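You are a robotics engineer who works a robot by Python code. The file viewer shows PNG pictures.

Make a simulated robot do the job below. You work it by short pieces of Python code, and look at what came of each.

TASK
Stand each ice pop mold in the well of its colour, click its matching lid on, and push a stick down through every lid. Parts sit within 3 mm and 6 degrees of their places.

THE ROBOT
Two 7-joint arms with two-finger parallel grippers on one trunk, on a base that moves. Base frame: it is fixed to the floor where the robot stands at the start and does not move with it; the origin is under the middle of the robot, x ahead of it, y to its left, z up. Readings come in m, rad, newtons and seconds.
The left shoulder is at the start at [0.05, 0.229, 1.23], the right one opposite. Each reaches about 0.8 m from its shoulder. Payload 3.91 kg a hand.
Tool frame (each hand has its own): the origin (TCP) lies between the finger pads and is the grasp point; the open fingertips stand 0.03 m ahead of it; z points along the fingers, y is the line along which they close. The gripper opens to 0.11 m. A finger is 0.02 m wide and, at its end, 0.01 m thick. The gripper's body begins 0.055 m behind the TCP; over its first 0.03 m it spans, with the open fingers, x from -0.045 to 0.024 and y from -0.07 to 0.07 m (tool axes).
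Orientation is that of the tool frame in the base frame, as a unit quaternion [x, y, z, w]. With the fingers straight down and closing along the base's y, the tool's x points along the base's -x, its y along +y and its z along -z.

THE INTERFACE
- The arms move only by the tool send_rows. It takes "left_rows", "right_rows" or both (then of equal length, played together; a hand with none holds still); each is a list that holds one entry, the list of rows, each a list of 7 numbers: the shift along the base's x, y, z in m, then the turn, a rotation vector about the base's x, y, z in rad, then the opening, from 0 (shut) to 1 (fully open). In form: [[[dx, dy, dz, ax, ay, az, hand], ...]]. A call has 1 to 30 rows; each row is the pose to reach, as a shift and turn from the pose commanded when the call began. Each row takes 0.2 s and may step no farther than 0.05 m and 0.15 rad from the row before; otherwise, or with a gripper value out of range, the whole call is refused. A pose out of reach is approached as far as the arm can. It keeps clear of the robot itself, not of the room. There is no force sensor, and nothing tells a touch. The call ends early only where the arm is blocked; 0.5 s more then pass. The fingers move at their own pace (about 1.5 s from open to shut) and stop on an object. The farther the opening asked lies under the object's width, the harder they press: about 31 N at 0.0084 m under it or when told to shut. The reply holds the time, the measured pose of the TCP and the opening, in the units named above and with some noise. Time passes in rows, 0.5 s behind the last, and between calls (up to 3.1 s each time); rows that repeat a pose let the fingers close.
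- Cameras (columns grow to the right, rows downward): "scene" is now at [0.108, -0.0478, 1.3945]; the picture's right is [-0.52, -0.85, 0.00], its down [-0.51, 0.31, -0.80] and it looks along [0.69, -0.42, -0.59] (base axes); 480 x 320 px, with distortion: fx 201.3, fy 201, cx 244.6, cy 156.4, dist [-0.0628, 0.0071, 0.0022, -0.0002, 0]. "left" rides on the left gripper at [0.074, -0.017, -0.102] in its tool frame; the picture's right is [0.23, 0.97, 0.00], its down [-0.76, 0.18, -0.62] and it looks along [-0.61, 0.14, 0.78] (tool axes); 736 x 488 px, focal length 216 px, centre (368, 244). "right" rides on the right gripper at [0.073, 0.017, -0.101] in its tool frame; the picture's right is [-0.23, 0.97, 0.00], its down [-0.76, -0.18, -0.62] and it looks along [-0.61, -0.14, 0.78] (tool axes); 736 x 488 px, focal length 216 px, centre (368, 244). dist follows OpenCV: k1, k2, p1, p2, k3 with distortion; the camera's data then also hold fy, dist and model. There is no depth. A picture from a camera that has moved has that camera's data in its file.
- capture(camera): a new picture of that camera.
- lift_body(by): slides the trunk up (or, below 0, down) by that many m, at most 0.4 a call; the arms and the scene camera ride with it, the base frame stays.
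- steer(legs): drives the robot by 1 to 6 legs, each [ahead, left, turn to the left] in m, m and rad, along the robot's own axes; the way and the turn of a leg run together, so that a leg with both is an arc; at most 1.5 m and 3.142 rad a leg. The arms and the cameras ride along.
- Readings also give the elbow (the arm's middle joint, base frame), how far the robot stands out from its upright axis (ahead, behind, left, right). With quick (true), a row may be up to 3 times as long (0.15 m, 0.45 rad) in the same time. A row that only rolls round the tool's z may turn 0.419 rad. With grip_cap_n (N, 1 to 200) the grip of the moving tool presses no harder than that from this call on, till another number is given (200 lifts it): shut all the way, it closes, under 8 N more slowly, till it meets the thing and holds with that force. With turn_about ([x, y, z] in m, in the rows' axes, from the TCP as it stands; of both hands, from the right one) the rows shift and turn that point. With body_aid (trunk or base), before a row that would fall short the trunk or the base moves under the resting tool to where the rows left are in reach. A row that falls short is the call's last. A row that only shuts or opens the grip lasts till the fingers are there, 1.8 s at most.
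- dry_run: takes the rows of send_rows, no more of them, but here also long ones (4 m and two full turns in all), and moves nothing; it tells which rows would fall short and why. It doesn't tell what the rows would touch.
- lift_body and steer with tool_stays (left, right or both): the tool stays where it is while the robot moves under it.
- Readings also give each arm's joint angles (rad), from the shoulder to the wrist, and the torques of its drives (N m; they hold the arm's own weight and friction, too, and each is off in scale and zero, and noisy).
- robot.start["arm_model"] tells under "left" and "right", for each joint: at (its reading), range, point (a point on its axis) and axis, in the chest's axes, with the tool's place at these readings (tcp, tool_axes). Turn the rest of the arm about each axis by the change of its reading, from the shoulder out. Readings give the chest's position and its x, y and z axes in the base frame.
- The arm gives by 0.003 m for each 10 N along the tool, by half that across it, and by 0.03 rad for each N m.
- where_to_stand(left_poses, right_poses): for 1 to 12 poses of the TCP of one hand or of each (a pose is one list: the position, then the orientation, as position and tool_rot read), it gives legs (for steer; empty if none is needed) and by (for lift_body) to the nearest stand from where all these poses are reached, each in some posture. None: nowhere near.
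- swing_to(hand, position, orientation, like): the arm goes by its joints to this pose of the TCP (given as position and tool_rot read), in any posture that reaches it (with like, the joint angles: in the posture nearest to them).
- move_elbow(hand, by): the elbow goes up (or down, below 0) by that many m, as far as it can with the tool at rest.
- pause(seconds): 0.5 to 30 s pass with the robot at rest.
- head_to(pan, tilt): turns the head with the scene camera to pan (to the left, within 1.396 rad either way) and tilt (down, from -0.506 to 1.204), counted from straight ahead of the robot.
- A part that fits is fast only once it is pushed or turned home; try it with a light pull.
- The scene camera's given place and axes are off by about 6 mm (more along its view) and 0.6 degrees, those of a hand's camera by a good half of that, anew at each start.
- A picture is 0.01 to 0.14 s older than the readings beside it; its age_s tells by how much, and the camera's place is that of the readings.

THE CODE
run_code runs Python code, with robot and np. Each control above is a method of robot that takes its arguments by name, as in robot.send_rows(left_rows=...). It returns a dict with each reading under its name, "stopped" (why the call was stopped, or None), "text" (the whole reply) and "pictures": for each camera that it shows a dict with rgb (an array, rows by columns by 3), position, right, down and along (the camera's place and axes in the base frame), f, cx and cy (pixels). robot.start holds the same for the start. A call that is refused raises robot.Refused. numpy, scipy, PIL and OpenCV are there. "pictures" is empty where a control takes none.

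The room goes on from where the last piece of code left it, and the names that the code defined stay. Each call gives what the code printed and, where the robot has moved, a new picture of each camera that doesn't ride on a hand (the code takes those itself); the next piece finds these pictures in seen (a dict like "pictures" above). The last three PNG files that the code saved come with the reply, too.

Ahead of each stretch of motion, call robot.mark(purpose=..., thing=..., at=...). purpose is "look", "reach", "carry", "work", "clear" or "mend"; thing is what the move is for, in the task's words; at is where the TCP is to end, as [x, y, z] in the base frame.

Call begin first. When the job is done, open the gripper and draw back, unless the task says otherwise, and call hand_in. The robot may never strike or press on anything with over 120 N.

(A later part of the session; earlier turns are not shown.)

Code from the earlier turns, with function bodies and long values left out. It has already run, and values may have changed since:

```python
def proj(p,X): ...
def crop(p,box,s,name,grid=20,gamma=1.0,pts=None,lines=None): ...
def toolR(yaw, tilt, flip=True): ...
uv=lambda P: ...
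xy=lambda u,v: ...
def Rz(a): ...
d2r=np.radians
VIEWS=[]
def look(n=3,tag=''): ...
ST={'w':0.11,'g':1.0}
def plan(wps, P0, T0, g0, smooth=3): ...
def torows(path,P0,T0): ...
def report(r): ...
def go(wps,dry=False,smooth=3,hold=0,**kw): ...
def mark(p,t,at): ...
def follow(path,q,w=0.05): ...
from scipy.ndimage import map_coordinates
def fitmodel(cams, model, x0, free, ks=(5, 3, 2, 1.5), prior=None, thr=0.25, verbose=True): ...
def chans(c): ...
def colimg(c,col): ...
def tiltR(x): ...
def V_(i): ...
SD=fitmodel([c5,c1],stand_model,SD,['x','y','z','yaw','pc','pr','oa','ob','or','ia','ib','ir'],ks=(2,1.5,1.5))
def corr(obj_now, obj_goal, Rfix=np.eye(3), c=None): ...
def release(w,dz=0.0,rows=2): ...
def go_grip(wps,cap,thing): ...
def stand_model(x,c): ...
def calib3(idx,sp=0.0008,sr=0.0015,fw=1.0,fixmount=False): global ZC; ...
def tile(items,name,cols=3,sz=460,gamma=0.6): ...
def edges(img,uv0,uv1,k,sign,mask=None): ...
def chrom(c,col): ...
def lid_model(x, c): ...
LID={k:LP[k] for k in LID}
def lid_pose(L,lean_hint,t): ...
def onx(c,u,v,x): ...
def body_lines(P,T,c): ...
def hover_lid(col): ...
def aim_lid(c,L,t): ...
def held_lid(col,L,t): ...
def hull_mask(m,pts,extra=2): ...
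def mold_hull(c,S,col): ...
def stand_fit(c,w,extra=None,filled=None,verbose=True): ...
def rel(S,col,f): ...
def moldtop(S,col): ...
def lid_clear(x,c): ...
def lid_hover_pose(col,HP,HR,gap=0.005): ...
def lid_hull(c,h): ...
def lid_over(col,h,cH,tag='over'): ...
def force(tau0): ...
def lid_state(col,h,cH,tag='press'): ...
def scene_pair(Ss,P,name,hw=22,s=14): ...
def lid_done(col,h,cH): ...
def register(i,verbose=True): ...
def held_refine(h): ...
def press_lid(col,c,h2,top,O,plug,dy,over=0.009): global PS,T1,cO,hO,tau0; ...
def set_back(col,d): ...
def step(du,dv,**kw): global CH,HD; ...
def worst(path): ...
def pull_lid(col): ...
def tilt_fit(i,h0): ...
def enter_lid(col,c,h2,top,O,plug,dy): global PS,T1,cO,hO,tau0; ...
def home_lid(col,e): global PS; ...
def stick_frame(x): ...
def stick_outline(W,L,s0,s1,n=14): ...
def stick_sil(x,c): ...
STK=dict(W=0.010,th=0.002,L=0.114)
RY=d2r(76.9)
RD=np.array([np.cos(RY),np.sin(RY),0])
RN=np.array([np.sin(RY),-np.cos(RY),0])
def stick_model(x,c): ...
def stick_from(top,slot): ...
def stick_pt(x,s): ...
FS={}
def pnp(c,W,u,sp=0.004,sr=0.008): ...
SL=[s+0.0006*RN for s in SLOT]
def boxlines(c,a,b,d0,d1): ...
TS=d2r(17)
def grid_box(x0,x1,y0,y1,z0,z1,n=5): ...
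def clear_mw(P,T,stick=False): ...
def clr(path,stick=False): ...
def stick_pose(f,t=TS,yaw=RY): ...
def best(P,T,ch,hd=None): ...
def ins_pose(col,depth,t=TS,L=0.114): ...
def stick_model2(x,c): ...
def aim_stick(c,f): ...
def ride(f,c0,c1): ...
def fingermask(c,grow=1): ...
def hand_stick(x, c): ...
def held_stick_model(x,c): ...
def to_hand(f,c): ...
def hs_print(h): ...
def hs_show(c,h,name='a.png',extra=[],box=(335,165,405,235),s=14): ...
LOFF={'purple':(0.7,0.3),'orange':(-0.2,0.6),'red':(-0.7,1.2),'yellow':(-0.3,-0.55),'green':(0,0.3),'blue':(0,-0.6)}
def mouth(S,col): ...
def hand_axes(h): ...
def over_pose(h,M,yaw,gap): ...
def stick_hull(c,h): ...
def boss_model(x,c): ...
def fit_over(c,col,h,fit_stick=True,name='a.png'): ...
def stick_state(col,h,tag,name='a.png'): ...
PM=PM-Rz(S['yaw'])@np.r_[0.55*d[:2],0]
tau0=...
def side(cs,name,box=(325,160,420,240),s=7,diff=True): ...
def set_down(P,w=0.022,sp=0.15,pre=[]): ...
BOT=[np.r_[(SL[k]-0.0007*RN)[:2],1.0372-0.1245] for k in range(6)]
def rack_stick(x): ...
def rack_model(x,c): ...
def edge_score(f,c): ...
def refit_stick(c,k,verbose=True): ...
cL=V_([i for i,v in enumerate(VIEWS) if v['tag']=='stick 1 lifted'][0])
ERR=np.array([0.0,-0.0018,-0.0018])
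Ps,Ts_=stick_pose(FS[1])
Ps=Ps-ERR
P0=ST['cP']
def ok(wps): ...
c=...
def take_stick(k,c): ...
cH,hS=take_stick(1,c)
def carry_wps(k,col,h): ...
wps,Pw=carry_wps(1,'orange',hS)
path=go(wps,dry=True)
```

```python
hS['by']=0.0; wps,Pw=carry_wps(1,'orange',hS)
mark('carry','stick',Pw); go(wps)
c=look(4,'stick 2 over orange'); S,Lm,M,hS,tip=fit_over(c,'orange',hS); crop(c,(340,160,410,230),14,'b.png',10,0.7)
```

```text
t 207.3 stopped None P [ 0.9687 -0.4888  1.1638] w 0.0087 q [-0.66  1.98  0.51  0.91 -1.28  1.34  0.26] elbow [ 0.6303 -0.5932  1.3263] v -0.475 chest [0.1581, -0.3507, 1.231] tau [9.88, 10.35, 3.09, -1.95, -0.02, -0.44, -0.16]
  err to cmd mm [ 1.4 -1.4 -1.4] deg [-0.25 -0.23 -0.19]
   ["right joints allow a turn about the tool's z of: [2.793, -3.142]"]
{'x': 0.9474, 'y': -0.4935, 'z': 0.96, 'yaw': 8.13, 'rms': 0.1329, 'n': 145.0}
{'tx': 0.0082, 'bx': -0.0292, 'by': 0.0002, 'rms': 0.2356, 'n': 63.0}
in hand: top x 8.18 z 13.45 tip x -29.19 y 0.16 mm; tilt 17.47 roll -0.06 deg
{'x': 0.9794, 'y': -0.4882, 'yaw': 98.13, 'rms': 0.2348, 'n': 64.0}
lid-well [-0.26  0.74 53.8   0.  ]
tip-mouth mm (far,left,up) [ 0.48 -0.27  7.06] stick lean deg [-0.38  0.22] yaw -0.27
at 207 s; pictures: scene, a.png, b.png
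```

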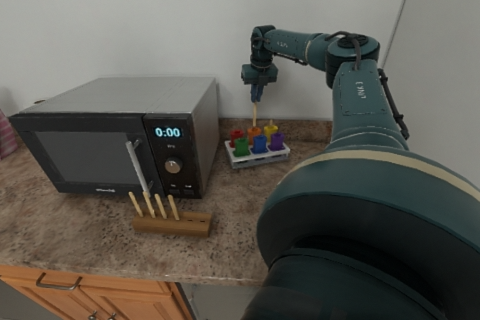

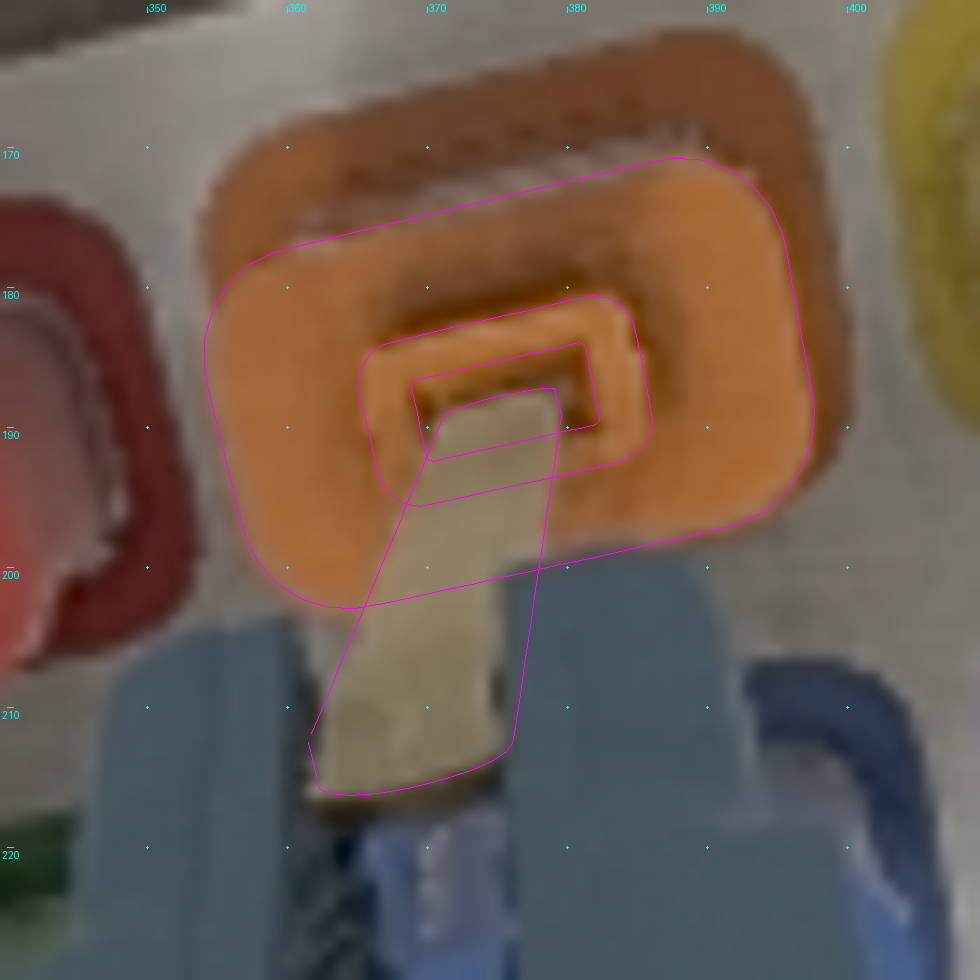

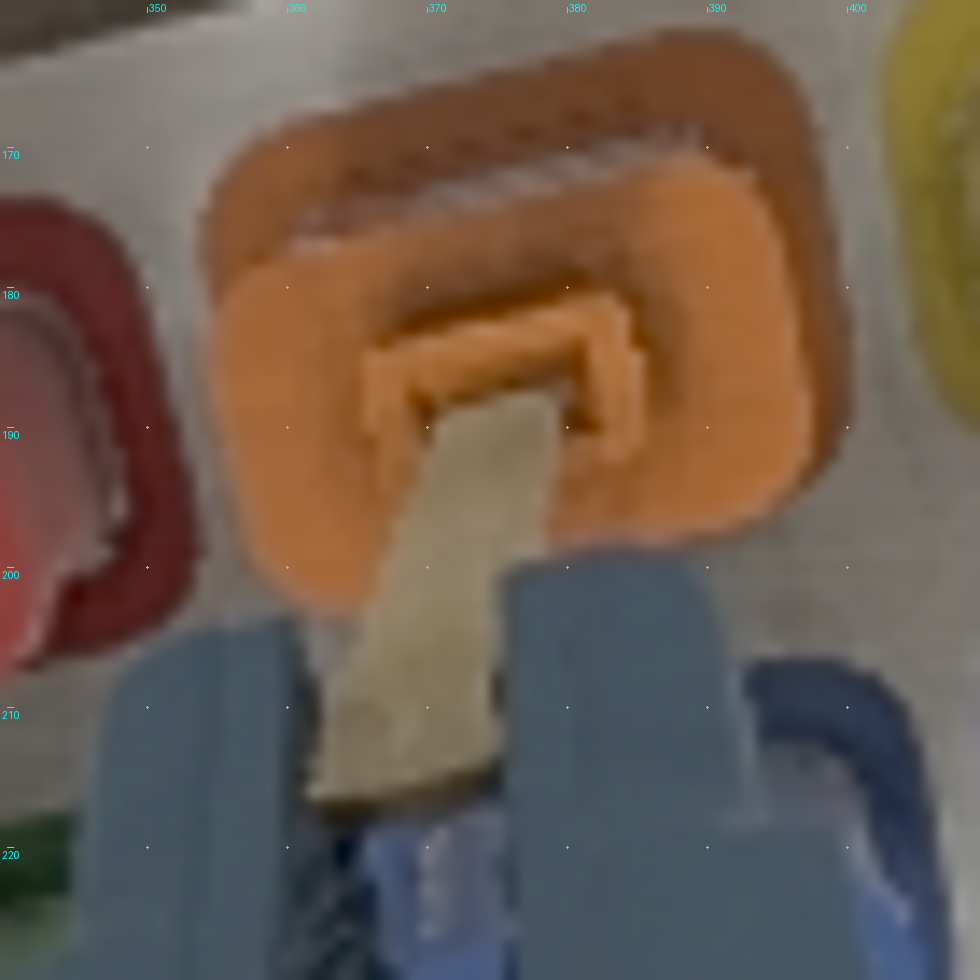

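```python
hS['tx']=0.0062
def feed_stick(col,c,h,M,Lm,tag):
    global PM,tau0,TI
    f=hand_stick(h,c); tip=stick_pt(f,STK['L']); tau0=np.array(ST['r']['right_joint torques'])
    dyaw=(Lm['yaw']-f['yaw']+np.pi/2)%np.pi-np.pi/2; Rfix=Rz(dyaw)@tiltR(f).T
    P1,TI=corr(tip,np.r_[M[:2],tip[2]],Rfix,c); PM=P1-[0,0,(tip-M)[2]]
    w_=[(PM+[0,0,0.003],TI,None,0.06),(PM+[0,0,-0.013],TI,None,0.13)]
    if not ok([(PM+[0,0,-0.03],TI),(PM+[0,0,-0.104],TI)]): return None
    mark('work','stick',PM+[0,0,-0.098]); go(w_,smooth=2)
    c,S,dep,d=stick_state(col,h,tag+' enter','c.png')
    if dep<0.0105 or abs(d[:2]).max()>0.0025: print('CHECK'); return c,S,dep,d
    PM=PM-Rz(S['yaw'])@np.r_[0.5*d[:2],0]
    go([(PM+[0,0,-0.026],None,None,0.25),(PM+[0,0,-0.088],None,None,0.4),(PM+[0,0,-0.1025],None,None,0.2)],smooth=2)
    return stick_state(col,h,tag+' down')
c,S,dep,d=feed_stick('orange',c,hS,M,Lm,'stick 2')
```

```text
5 every row is in reach clear [106. 326. 256.]
t 208.6 stopped None P [ 0.9698 -0.4892  1.1436] w 0.0087 q [-0.7   1.97  0.5   0.91 -1.26  1.3   0.26] elbow [ 0.6307 -0.5918  1.3179] v -0.473 chest [0.1582, -0.3506, 1.231] tau [10.63, 9.69, 2.91, -1.56, -0.07, -0.42, -0.18]
  err to cmd mm [ 1.5 -1.3 -2.2] deg [-0.35  0.   -0.1 ]
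   ["right joints allow a turn about the tool's z of: [2.793, -3.142]"]
force [ 2.3  1.  -1. ]
by hand: depth 13.9 mm (commanded 13.0), top above boss 110.6; axis-mouth (far,left) [-0.16 -0.4 ] lean [-0.1   0.23]
t 210.5 stopped None P [ 0.9686 -0.4881  1.0609] w 0.0087 q [-0.88  1.91  0.52  0.98 -1.26  1.11  0.3 ] elbow [ 0.6372 -0.5964  1.2891] v -0.477 chest [0.1559, -0.3508, 1.2311] tau [5.7, 7.2, 1.65, -0.34, 0.26, -0.2, -0.04]
  err to cmd mm [ 0.2 -0.5  4.6] deg [-0.46 -0.25 -0.08]
   ["right joints allow a turn about the tool's z of: [2.793, -3.316]"]
force [-1.1 -1.1 10.6]
by hand: depth 97.4 mm (commanded 102.5), top above boss 27.1; axis-mouth (far,left) [0.22 0.99] lean [-0.22 -0.02]
at 211 s; pictures: scene, c.png, a.png
```

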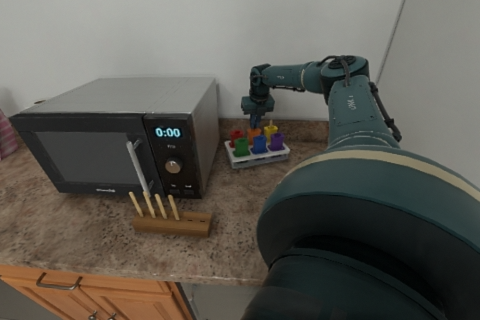

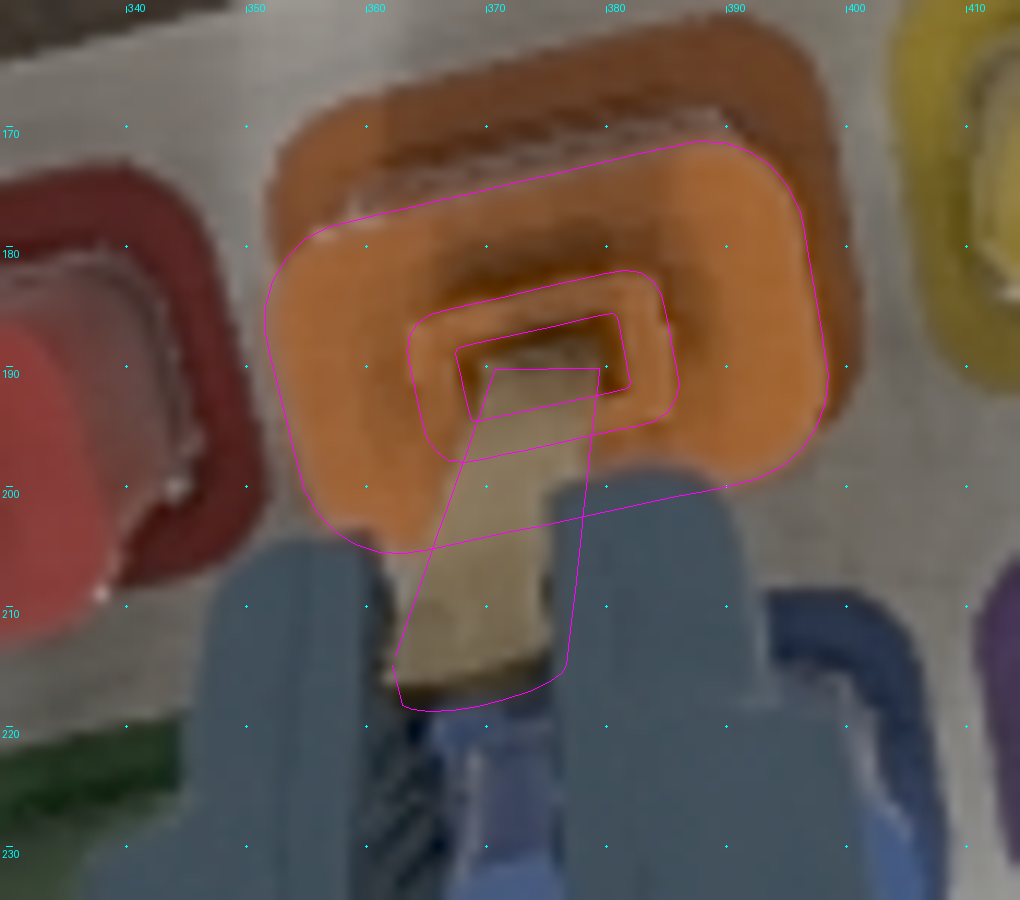

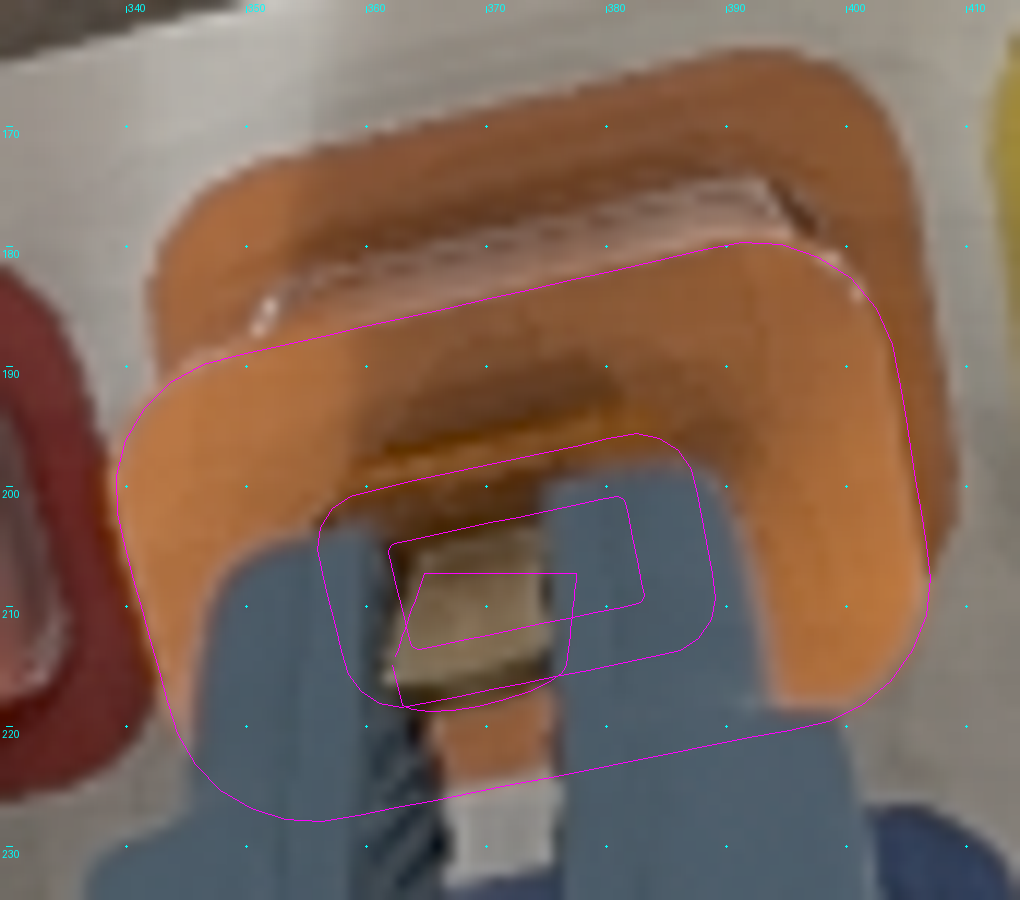

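```python
def let_go(dep,tag):
    over=(PM-ST['cP'])[2]-dep; mark('clear','stick',ST['cP']+[0,0,0.04]); release(0.022,max(0.0,over-0.0003))
    c=look(4,tag+' released'); crop(c,(330,160,415,235),10,'b.png',10,0.7); return c
def reach_wps(k):
    Ps,Ts_=stick_pose(FS[k]); Ps=Ps-ERR; P0=ST['cP']; u0,v0=uv(P0); us,vs=uv(Ps)
    w_=[(P0+[0,0,0.038],None),(np.r_[xy(min(0.88,u0-0.06),min(-0.265,0.5*(v0-0.27))),1.105],toolR(d2r(-2),TS)),(np.r_[xy(0.685,-0.215),1.103],Ts_)]
    if vs>-0.13: w_.append((np.r_[xy(us+0.003,-0.16),1.10],Ts_))
    return w_+[(Ps+[0,0,0.038],Ts_,0.022,0.7),(Ps+[0,0,0.027],Ts_,0.022,0.4)],Ps
def hover_stick(k):
    c=look(4,'stick %d hover'%(k+1)); c=register(len(VIEWS)-1)
    for j in range(k,6): FS[j]=refit_stick(c,j)
    crop(c,(220,150,420,270),6,'a.png',20,0.8,lines=[proj(c,stick_sil(FS[j],c)[0]) for j in range(k,6)]); return c
let_go(dep,'stick 2')
wps,Ps=reach_wps(2)
if ok(wps):
    mark('reach','stick',Ps); go(wps); c=hover_stick(2)
```

```text
t 211.3 stopped None P [ 0.9683 -0.4873  1.0605] w 0.0221 q [-0.88  1.92  0.52  0.98 -1.25  1.12  0.29] elbow [ 0.637  -0.5964  1.2896] v -0.477 chest [0.16, -0.3505, 1.2297] tau [10.55, 8.78, 3.34, -2.15, 0.02, -0.35, -0.17]
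  err to cmd mm [-0.   0.3 -0.6] deg [-0.32  0.06 -0.11]
   ["right joints allow a turn about the tool's z of: [2.793, -3.316]"]
15 every row is in reach clear [31. 59. 57.]
t 214.5 stopped None P [ 0.6206 -0.2141  1.0761] w 0.0221 q [-0.83  2.43  0.78  2.1  -1.48  1.3   2.22] elbow [ 0.6301 -0.4628  1.3833] v -0.346 chest [0.1591, -0.3511, 1.229] tau [11.87, 1.71, 3.12, -2.0, -0.25, 0.03, -0.16]
  err to cmd mm [ 0.5 -0.1 -0.7] deg [-0.1   0.    0.09]
   ["right joints allow a turn about the tool's z of: [0.698, -5.236]"]
register 908 [-0.29 -1.54 -0.09  0.03 -1.59 -1.19] mad 0.07
stick 3 top rel. slot (along,far) 0.50 -2.51; foot 0.92 -0.19; rms 0.25 n 40
stick 4 top rel. slot (along,far) 0.77 -3.39; foot 0.07 0.40; rms 0.22 n 41
stick 5 top rel. slot (along,far) 1.56 5.36; foot -0.12 -0.63; rms 0.29 n 46
stick 6 top rel. slot (along,far) 1.43 -3.54; foot 0.01 0.06; rms 0.16 n 36
at 215 s; pictures: scene, b.png, a.png
```

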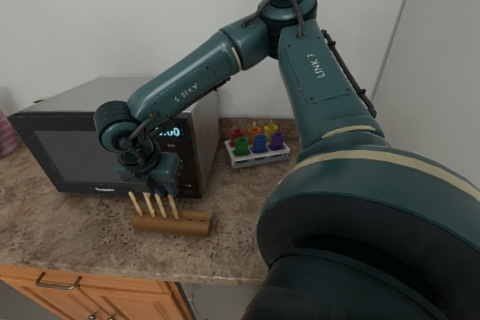

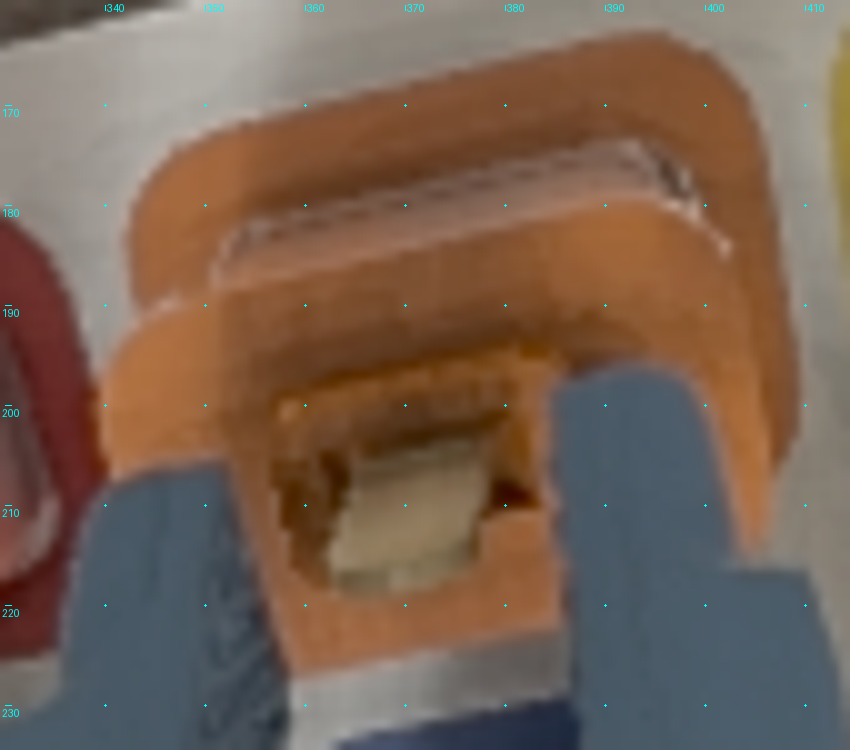

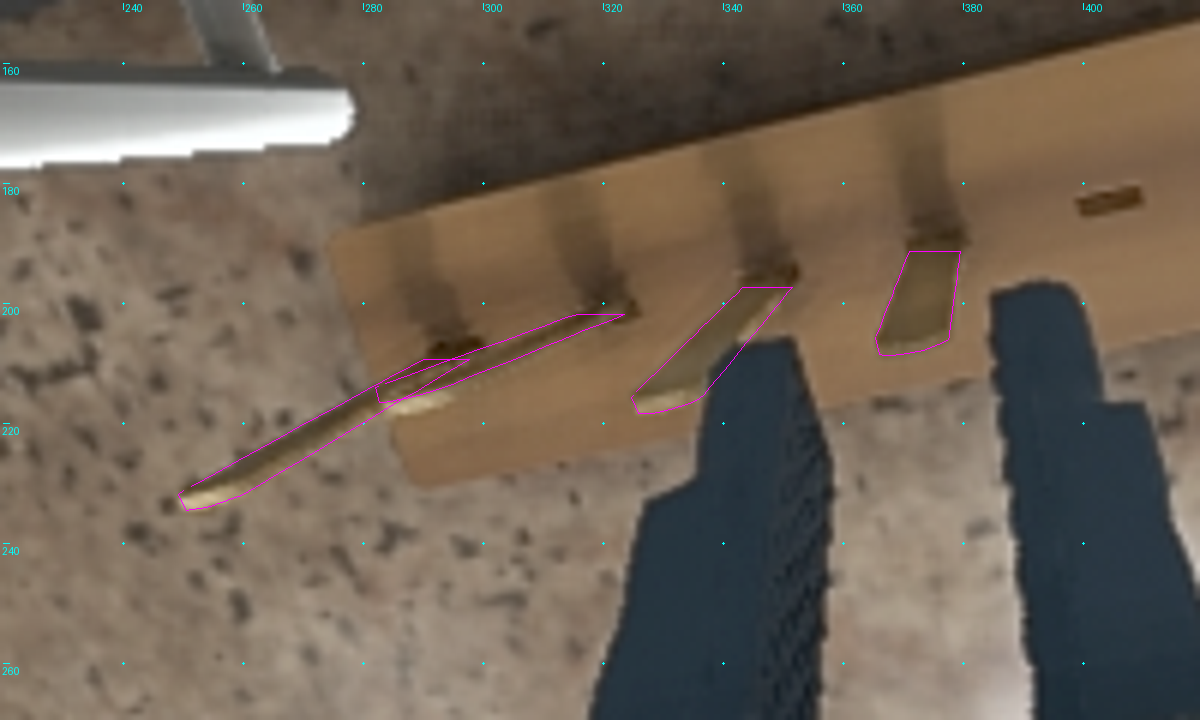

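```python
cH,hS=take_stick(2,c); hS['by']=0.0002
wps,Pw=carry_wps(2,'red',hS); path=go(wps,dry=True); print(clr(path,True)); q=follow(path[::2],np.array(ST['q']))
```

```text
4 every row is in reach clear [41. 58. 63.]
t 216.1 stopped None P [ 0.622  -0.2151  1.0477] w 0.0091 q [-0.89  2.44  0.75  2.1  -1.53  1.24  2.26] elbow [ 0.6322 -0.4575  1.3713] v -0.341 chest [0.1593, -0.3512, 1.229] tau [12.1, 2.58, 3.1, -1.34, -0.11, 0.09, -0.1]
  err to cmd mm [ 1.3 -1.1 -1.2] deg [-0.05  0.19 -0.06]
   ["right joints allow a turn about the tool's z of: [0.698, -5.236]"]
register 759 [-0.51 -0.6  -0.13  0.3  -0.97  0.25] mad 0.09
true-target [ 0.67  0.05 -0.58]
in hand: top x 6.59 z 12.97 tip x -29.33 y 0.51 mm; tilt 16.77 roll 0.10 deg
{'tx': 0.0063, 'by': -0.0008, 'rms': 0.2469, 'n': 21.0}
in hand: top x 6.33 z 12.97 tip x -29.33 y -0.79 mm; tilt 16.64 roll -0.50 deg
17 rows: every row is in reach
[41. 58. 61.]
[ 0.621 -0.214  1.054] [-0.87  2.44  0.75  2.1  -1.52  1.25  2.25] 0.0000 [ 0.63 -0.46  1.37] v -0.34
[ 0.62  -0.217  1.089] [-0.8   2.41  0.79  2.1  -1.44  1.31  2.2 ] 0.0000 [ 0.63 -0.47  1.39] v -0.36
[ 0.615 -0.275  1.126] [-0.61  2.21  0.76  2.25 -1.41  1.45  2.13] 0.0000 [ 0.62 -0.55  1.38] v -0.43
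[ 0.644 -0.35   1.15 ] [-0.42  1.84  0.73  2.31 -1.48  1.72  1.91] 0.0001 [ 0.61 -0.64  1.31] v -0.52
[ 0.713 -0.391  1.164] [-0.36  1.63  0.75  2.13 -1.63  1.85  1.5 ] 0.0001 [ 0.6  -0.66  1.25] v -0.55
[ 0.8   -0.408  1.172] [-0.39  1.67  0.73  1.81 -1.67  1.73  1.05] 0.0001 [ 0.6  -0.66  1.26] v -0.55
[ 0.887 -0.419  1.177] [-0.56  1.83  0.74  1.4  -1.56  1.53  0.68] 0.0001 [ 0.62 -0.63  1.3 ] v -0.51
[ 0.951 -0.416  1.173] [-0.81  2.02  0.79  1.01 -1.4   1.41  0.46] 0.0002 [ 0.64 -0.57  1.32] v -0.45
[ 0.957 -0.416  1.165] [-0.85  2.03  0.79  0.98 -1.39  1.39  0.44] 0.0000 [ 0.64 -0.57  1.32] v -0.45
at 216 s; pictures: scene, a.png
```

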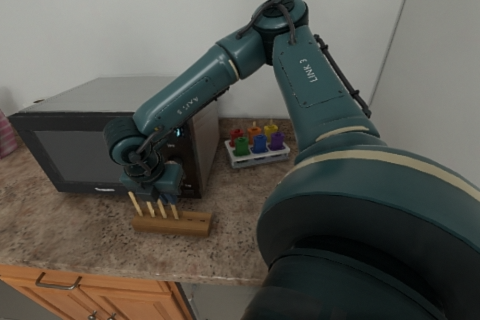

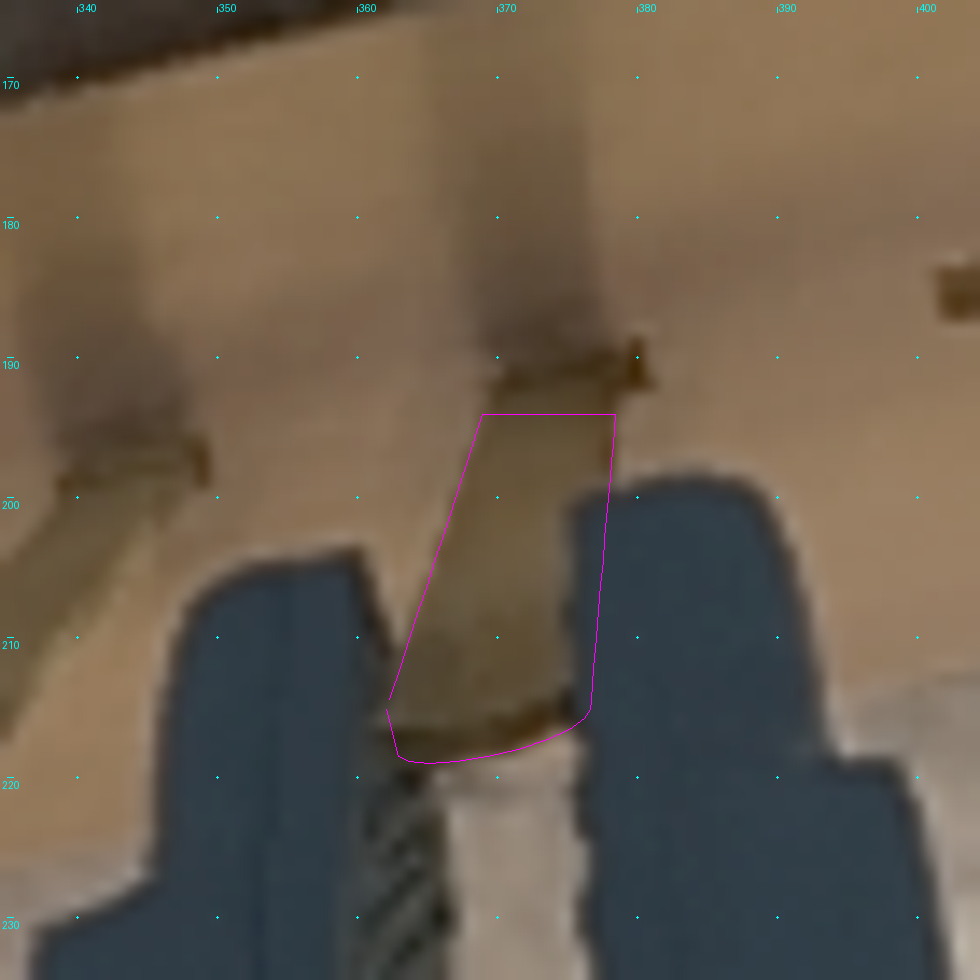

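```python
def fit_over(c,col,h,name='a.png'):
    S=stand_fit(c,ST['w'],[stick_hull(c,h)],verbose=True); M=mouth(S,col); fm=fingermask(c)
    chans(c); c['mask']=fm; c['usehue']=False
    def mdl(x,c):
        f=dict(hand_stick(x,c),s0=0.012); P,Po=stick_sil(f,c); return stick_model(f,c)+[(P,Po,colimg(c,col),1,None)]
    h=fitmodel([c],mdl,h,['bx','by'],ks=(2,1.5,1.2),prior={k:(h[k],0.0008) for k in('bx','by')}); hs_print(h)
    c['mask']=hull_mask(fm,stick_hull(c,h),1)
    Lm=fitmodel([c],boss_model,dict(LID,col=col,x=M[0],y=M[1],z=M[2]-0.008,yaw=S['yaw']+np.pi/2),['x','y','yaw'],ks=(2,1.5,1.2),prior={'yaw':(S['yaw']+np.pi/2,0.015)}); c.pop('mask')
    M=np.array([Lm['x'],Lm['y'],M[2]]); r_=rel(S,col,Lm); print('lid-well',r_.round(2)); LOFF[col]=tuple(r_[:2])
    f=hand_stick(h,c); tip=stick_pt(f,STK['L']); d=Rz(-S['yaw'])@(tip-M)
    print('tip-mouth mm (far,left,up)',(d*1000).round(2),'stick lean deg',np.degrees([f['rx'],f['ry']]).round(2),'yaw',np.degrees((f['yaw']-Lm['yaw']+np.pi/2)%np.pi-np.pi/2).round(2))
    hs_show(c,h,name,[m[0] for m in lid_model(Lm,c)][2:],(340,160,410,230),14)
    return S,Lm,M,h,tip
mark('carry','stick',Pw); go(wps)
c=look(4,'stick 3 over red'); S,Lm,M,hS,tip=fit_over(c,'red',hS)
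```

```text
t 219.8 stopped None P [ 0.9566 -0.4171  1.1631] w 0.0091 q [-0.79  2.06  0.66  0.97 -1.3   1.35  0.42] elbow [ 0.638  -0.5674  1.3288] v -0.448 chest [0.1596, -0.3512, 1.2301] tau [11.53, 8.89, 3.29, -1.46, -0.16, -0.38, -0.07]
  err to cmd mm [-0.3 -0.8 -1.6] deg [-0.04  0.21  0.2 ]
   ["right joints allow a turn about the tool's z of: [2.618, -3.316]"]
{'x': 0.9462, 'y': -0.4922, 'z': 0.9614, 'yaw': 8.24, 'rms': 0.1584, 'n': 165.0}
{'bx': -0.0272, 'by': 0.0002, 'rms': 0.4895, 'n': 57.0}
in hand: top x 6.33 z 12.97 tip x -27.20 y 0.15 mm; tilt 15.62 roll -0.07 deg
{'x': 0.9676, 'y': -0.4164, 'yaw': 98.71, 'rms': 0.3536, 'n': 75.0}
lid-well [-0.65  0.69 53.8   0.47]
tip-mouth mm (far,left,up) [0.48 0.57 4.83] stick lean deg [ 0.13 -0.79] yaw -0.46
at 220 s; pictures: scene, a.png
```

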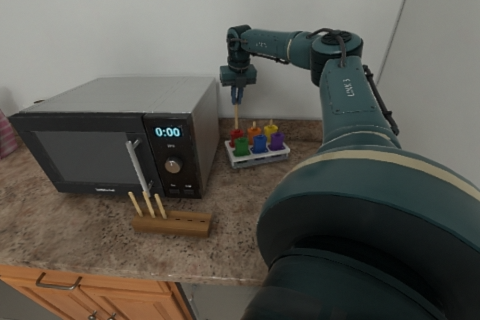

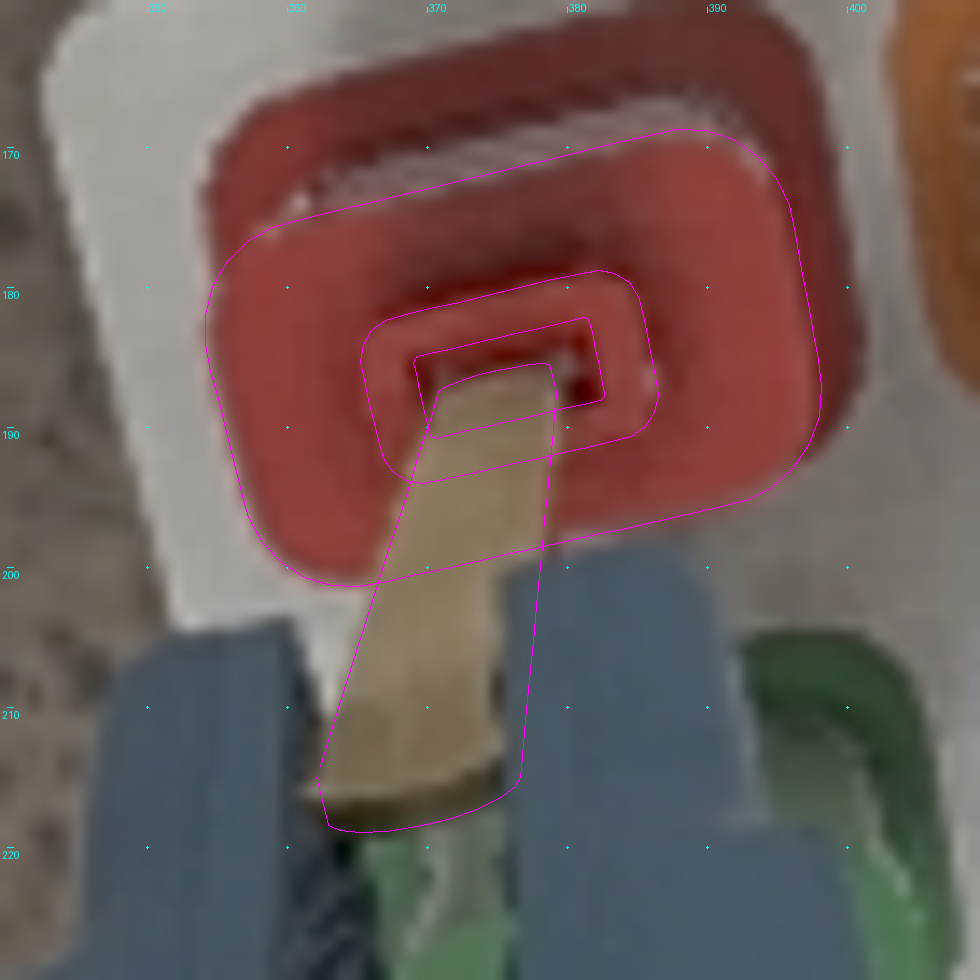

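```python
hS['bx']=-0.0282
c,S,dep,d=feed_stick('red',c,hS,M,Lm,'stick 3')
```

```text
5 every row is in reach clear [ 37. 258. 200.]
t 221.2 stopped None P [ 0.9583 -0.4175  1.1443] w 0.0091 q [-0.82  2.05  0.65  0.98 -1.3   1.3   0.42] elbow [ 0.642  -0.5675  1.3205] v -0.447 chest [0.1595, -0.3512, 1.2301] tau [10.94, 7.75, 3.52, -1.59, -0.04, -0.42, -0.15]
  err to cmd mm [ 0.1 -0.8 -2.6] deg [-0.08 -0.08  0.19]
   ["right joints allow a turn about the tool's z of: [2.618, -3.316]"]
force [-0.4  0.7  1.1]
by hand: depth 13.0 mm (commanded 13.0), top above boss 111.5; axis-mouth (far,left) [ 1.21 -0.29] lean [-0.05 -0.29]
t 223.1 stopped None P [ 0.9566 -0.4165  1.0598] w 0.0091 q [-0.94  2.02  0.57  1.06 -1.26  1.09  0.46] elbow [ 0.6483 -0.5688  1.2998] v -0.448 chest [0.1572, -0.3513, 1.2276] tau [8.61, 6.67, 2.07, -0.64, 0.16, -0.29, -0.01]
  err to cmd mm [-1.   0.1  2.4] deg [-0.15 -0.35  0.2 ]
   ["right joints allow a turn about the tool's z of: [2.618, -3.491]"]
force [-0.5  0.4  6.4]
by hand: depth 97.4 mm (commanded 102.5), top above boss 27.1; axis-mouth (far,left) [-0.15  1.26] lean [-0.11 -0.56]
at 223 s; pictures: scene, c.png, a.png
```

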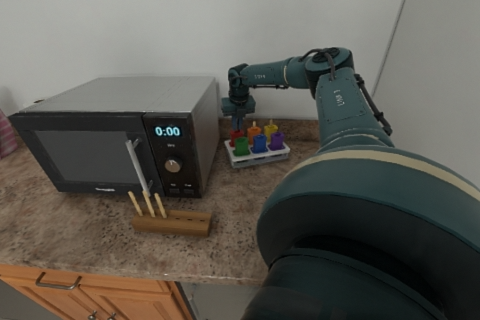

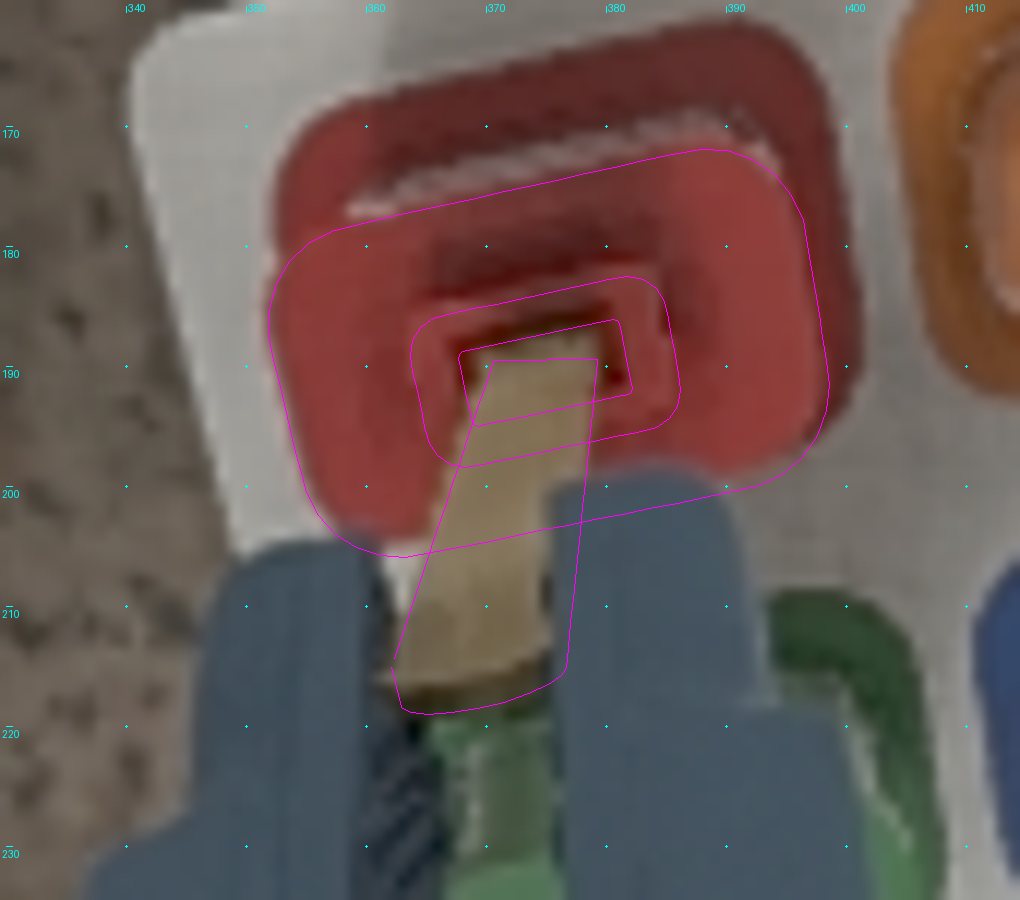

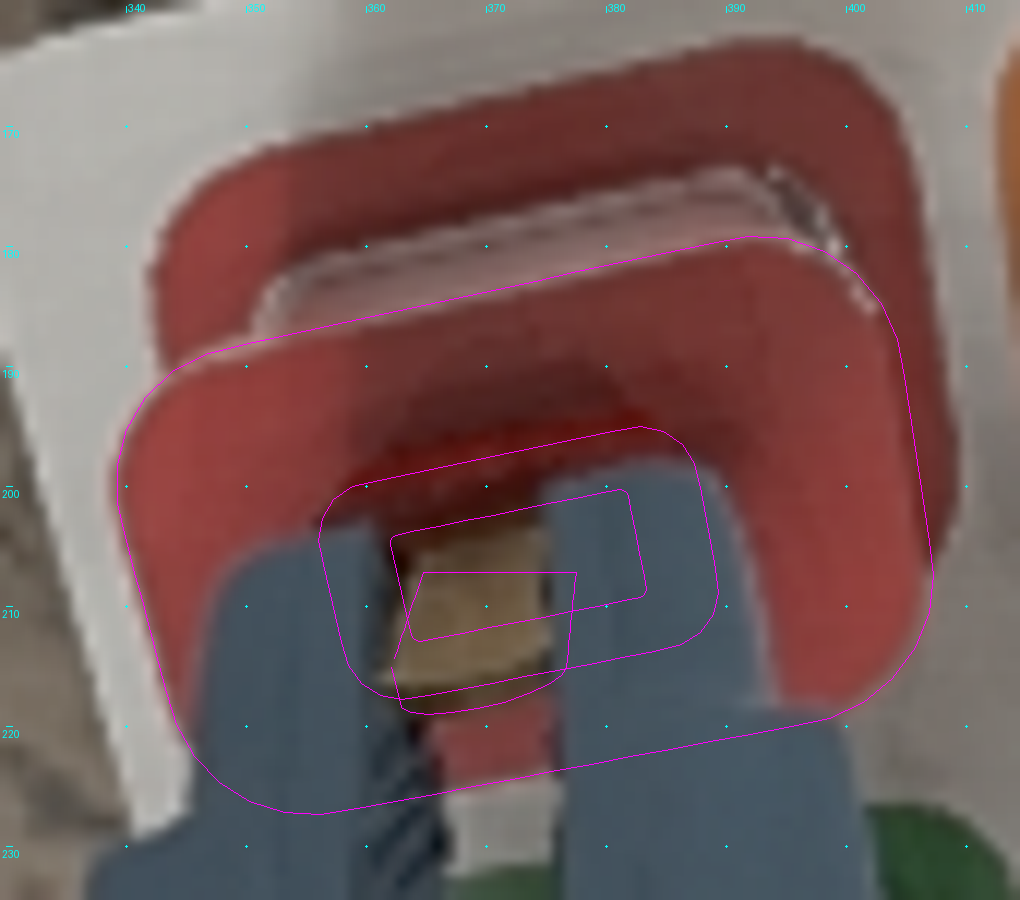

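```python
let_go(dep,'stick 3')
FS[4]=refit_stick(V_([i for i,v in enumerate(VIEWS) if v['tag']=='stick 2 hover'][0]),4)
Ps,Ts_=stick_pose(FS[3]); Ps=Ps-ERR; P0=ST['cP']; us,vs=uv(Ps)
wps=[(P0+[0,0,0.038],None),(np.r_[xy(0.88,-0.275),1.105],toolR(d2r(-2),TS)),(np.r_[xy(0.68,-0.225),1.10],Ts_),(np.r_[xy(us-0.004,vs-0.08),1.095],Ts_)]
if ok(wps):
    mark('reach','stick',Ps); go(wps)
    r=step(0.0,0.08); print('hand uv',uv(ST['P']),'target',us,vs,'cP',ST['cP'])
```

```text
t 223.8 stopped None P [ 0.9571 -0.4175  1.06  ] w 0.0219 q [-0.94  2.02  0.57  1.05 -1.26  1.1   0.45] elbow [ 0.6448 -0.5703  1.2985] v -0.450 chest [0.1593, -0.3503, 1.2262] tau [11.31, 7.12, 3.54, -2.19, -0.01, -0.3, -0.19]
  err to cmd mm [-0.5 -0.9 -2.3] deg [-0.06  0.13  0.17]
   ["right joints allow a turn about the tool's z of: [2.618, -3.491]"]
stick 5 top rel. slot (along,far) 0.02 3.08; foot -0.03 -0.02; rms 0.47 n 44
13 every row is in reach clear [37. 92. 62.]
t 226.8 stopped None P [ 0.6116 -0.2606  1.0928] w 0.0219 q [-0.67  2.32  0.7   2.24 -1.46  1.33  2.21] elbow [ 0.6233 -0.5124  1.3922] v -0.396 chest [0.1577, -0.3506, 1.2291] tau [9.78, 3.02, 3.4, -1.63, -0.22, 0.0, -0.15]
  err to cmd mm [ 1.8 -2.  -2.2] deg [-0.28 -0.13  0.02]
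   ["right joints allow a turn about the tool's z of: [0.873, -5.236]"]
base [ 0.1571 -0.3524  0.813 ] -> [ 0.1709 -0.2733  0.813 ] uv [ 0.2158 -0.2395] stands out [0.429, 0.295, 0.45, 0.519]
t 228.2 stopped None P [ 0.6258 -0.181   1.0939] w 0.0219 q [-0.67  2.32  0.7   2.24 -1.46  1.33  2.21] elbow [ 0.6361 -0.4334  1.3925] v -0.316 chest [0.1739, -0.2721, 1.2286] tau [10.24, 3.48, 3.0, -1.75, -0.14, 0.12, -0.14]
  err to cmd mm [ 2.2 -1.5 -1.1] deg [-0.07  0.    0.  ]
hand uv [ 0.6477 -0.0696] target 0.6494136455445324 -0.06872784022826678 cP [ 0.6236 -0.1794  1.095 ]
at 228 s; pictures: scene, b.png
```

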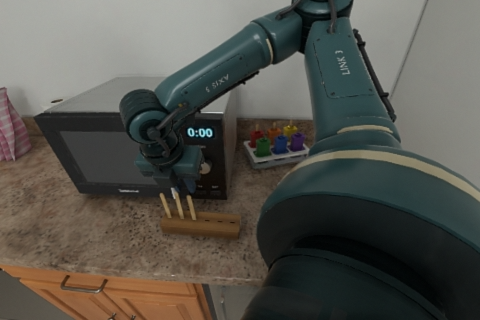

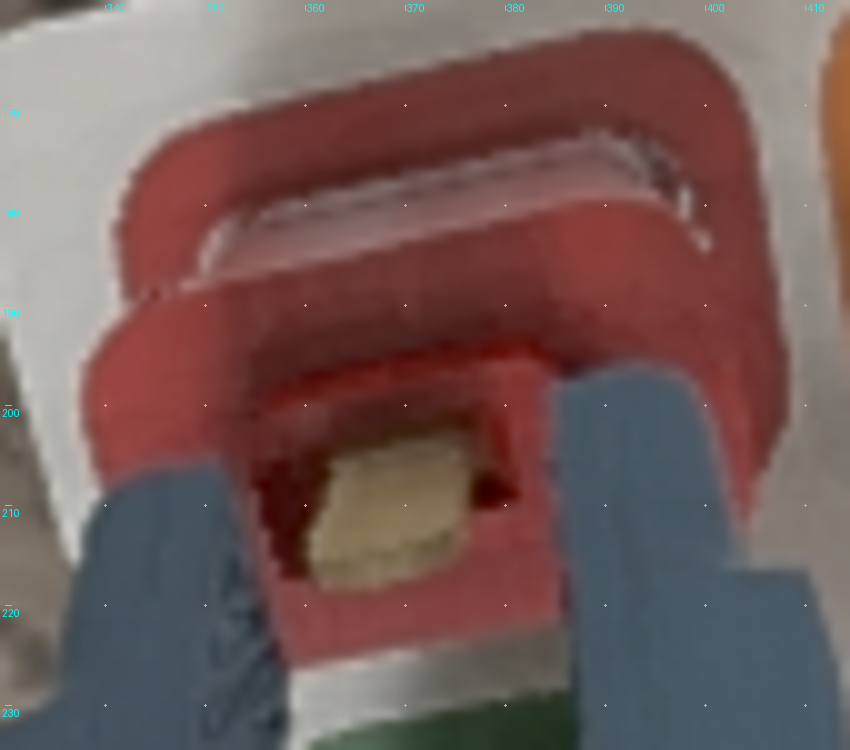

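```python
c=hover_stick(3); print('true-cmd',((c['P']-ST['cP'])*1000).round(2))
```

```text
register 872 [ 0.59 -1.23 -0.54 -1.39 -0.49  0.07] mad 0.07
stick 4 top rel. slot (along,far) 0.17 -1.81; foot 0.13 0.06; rms 0.32 n 48
stick 5 top rel. slot (along,far) 1.11 2.94; foot -0.04 -0.10; rms 0.25 n 50
stick 6 top rel. slot (along,far) -2.30 -4.08; foot 0.33 1.27; rms 0.23 n 36
true-cmd [ 2.77 -2.75 -1.6 ]
at 228 s; pictures: a.png
```

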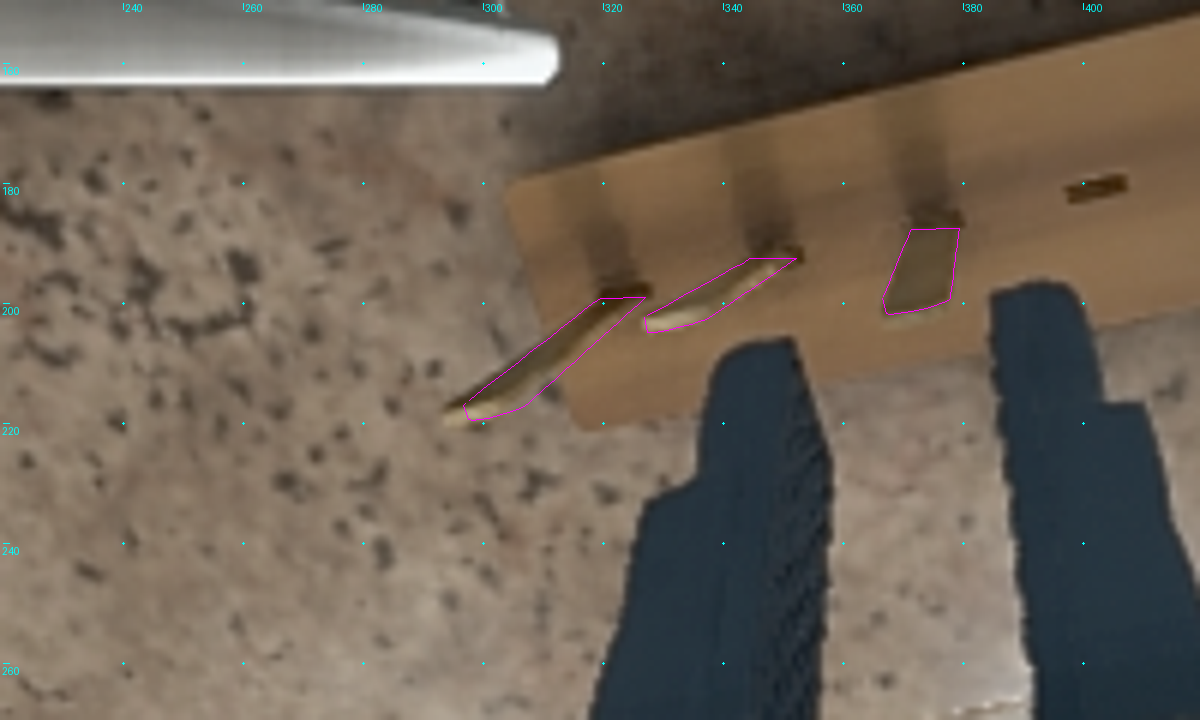

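```python
def set_stick(k,da,dn,fa=0.0,fn=0.0):
    p=BOT[k]+(da*RD+dn*RN)/1000; b=BOT[k]+(fa*RD+fn*RN)/1000; FS[k]=rack_stick(dict(x=p[0],y=p[1],z=1.0372,px=b[0],py=b[1]))
set_stick(3,0.5,-3.2,0,0.2); set_stick(4,0.8,3.0); set_stick(5,1.1,-3.5)
crop(c,(280,170,400,240),10,'b.png',20,0.8,lines=[proj(c,stick_sil(FS[j],c)[0]) for j in range(3,6)])
ERR=np.array([0.0006,-0.0018,-0.0016])
cH,hS=take_stick(3,c); hS['by']=0.0002
wps,Pw=carry_wps(3,'purple',hS); path=go(wps,dry=True); print(clr(path,True)); q=follow(path[::2],np.array(ST['q']))
```

```text
6 every row is in reach clear [43. 49. 65.]
t 230.2 stopped None P [ 0.6286 -0.1838  1.0475] w 0.0089 q [-0.78  2.34  0.64  2.26 -1.59  1.24  2.29] elbow [ 0.6459 -0.4165  1.3762] v -0.298 chest [0.174, -0.2721, 1.2286] tau [10.43, 3.58, 2.72, -0.75, -0.1, 0.11, -0.11]
  err to cmd mm [ 2.5 -3.5 -2.1] deg [-0.33 -0.14 -0.01]
   ["right joints allow a turn about the tool's z of: [0.698, -5.236]"]
register 700 [ 0.67  0.41  0.07 -0.99 -1.7   0.44] mad 0.07
true-target [ 1.52 -0.81 -0.46]
in hand: top x 5.49 z 12.80 tip x -31.46 y -0.56 mm; tilt 17.26 roll -0.40 deg
{'tx': 0.0049, 'by': -0.0012, 'rms': 0.2039, 'n': 24.0}
in hand: top x 4.88 z 12.80 tip x -31.46 y -1.24 mm; tilt 16.97 roll -0.71 deg
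18 rows: every row is in reach
[43. 49. 62.]
[ 0.626 -0.18   1.055] [-0.76  2.34  0.65  2.26 -1.57  1.25  2.29] 0.0000 [ 0.65 -0.42  1.38] v -0.30
[ 0.625 -0.184  1.09 ] [-0.67  2.31  0.69  2.26 -1.47  1.32  2.22] 0.0000 [ 0.64 -0.44  1.39] v -0.32
[ 0.617 -0.245  1.122] [-0.44  2.06  0.63  2.41 -1.45  1.51  2.13] 0.0001 [ 0.63 -0.52  1.36] v -0.40
[ 0.628 -0.326  1.143] [ 0.39  2.07 -0.13  2.5  -1.38  1.46  1.84] 0.0004 [ 0.55 -0.61  1.37] v -0.50
[ 0.681 -0.395  1.161] [ 0.73  2.25 -0.58  2.35 -1.35  1.34  1.37] 0.0001 [ 0.48 -0.64  1.38] v -0.55
[ 0.746 -0.456  1.169] [ 0.84  2.26 -0.79  2.09 -1.35  1.3   0.89] 0.0001 [ 0.47 -0.66  1.36] v -0.57
[ 0.813 -0.515  1.176] [ 0.86  2.17 -0.86  1.75 -1.32  1.32  0.46] 0.0001 [ 0.49 -0.66  1.34] v -0.56
[ 0.886 -0.558  1.177] [ 0.76  1.97 -0.75  1.33 -1.36  1.4   0.17] 0.0001 [ 0.54 -0.64  1.32] v -0.53
[ 0.915 -0.567  1.167] [ 0.69  1.87 -0.64  1.16 -1.42  1.43  0.1 ] 0.0001 [ 0.57 -0.63  1.3 ] v -0.52
at 230 s; pictures: scene, b.png, a.png
```

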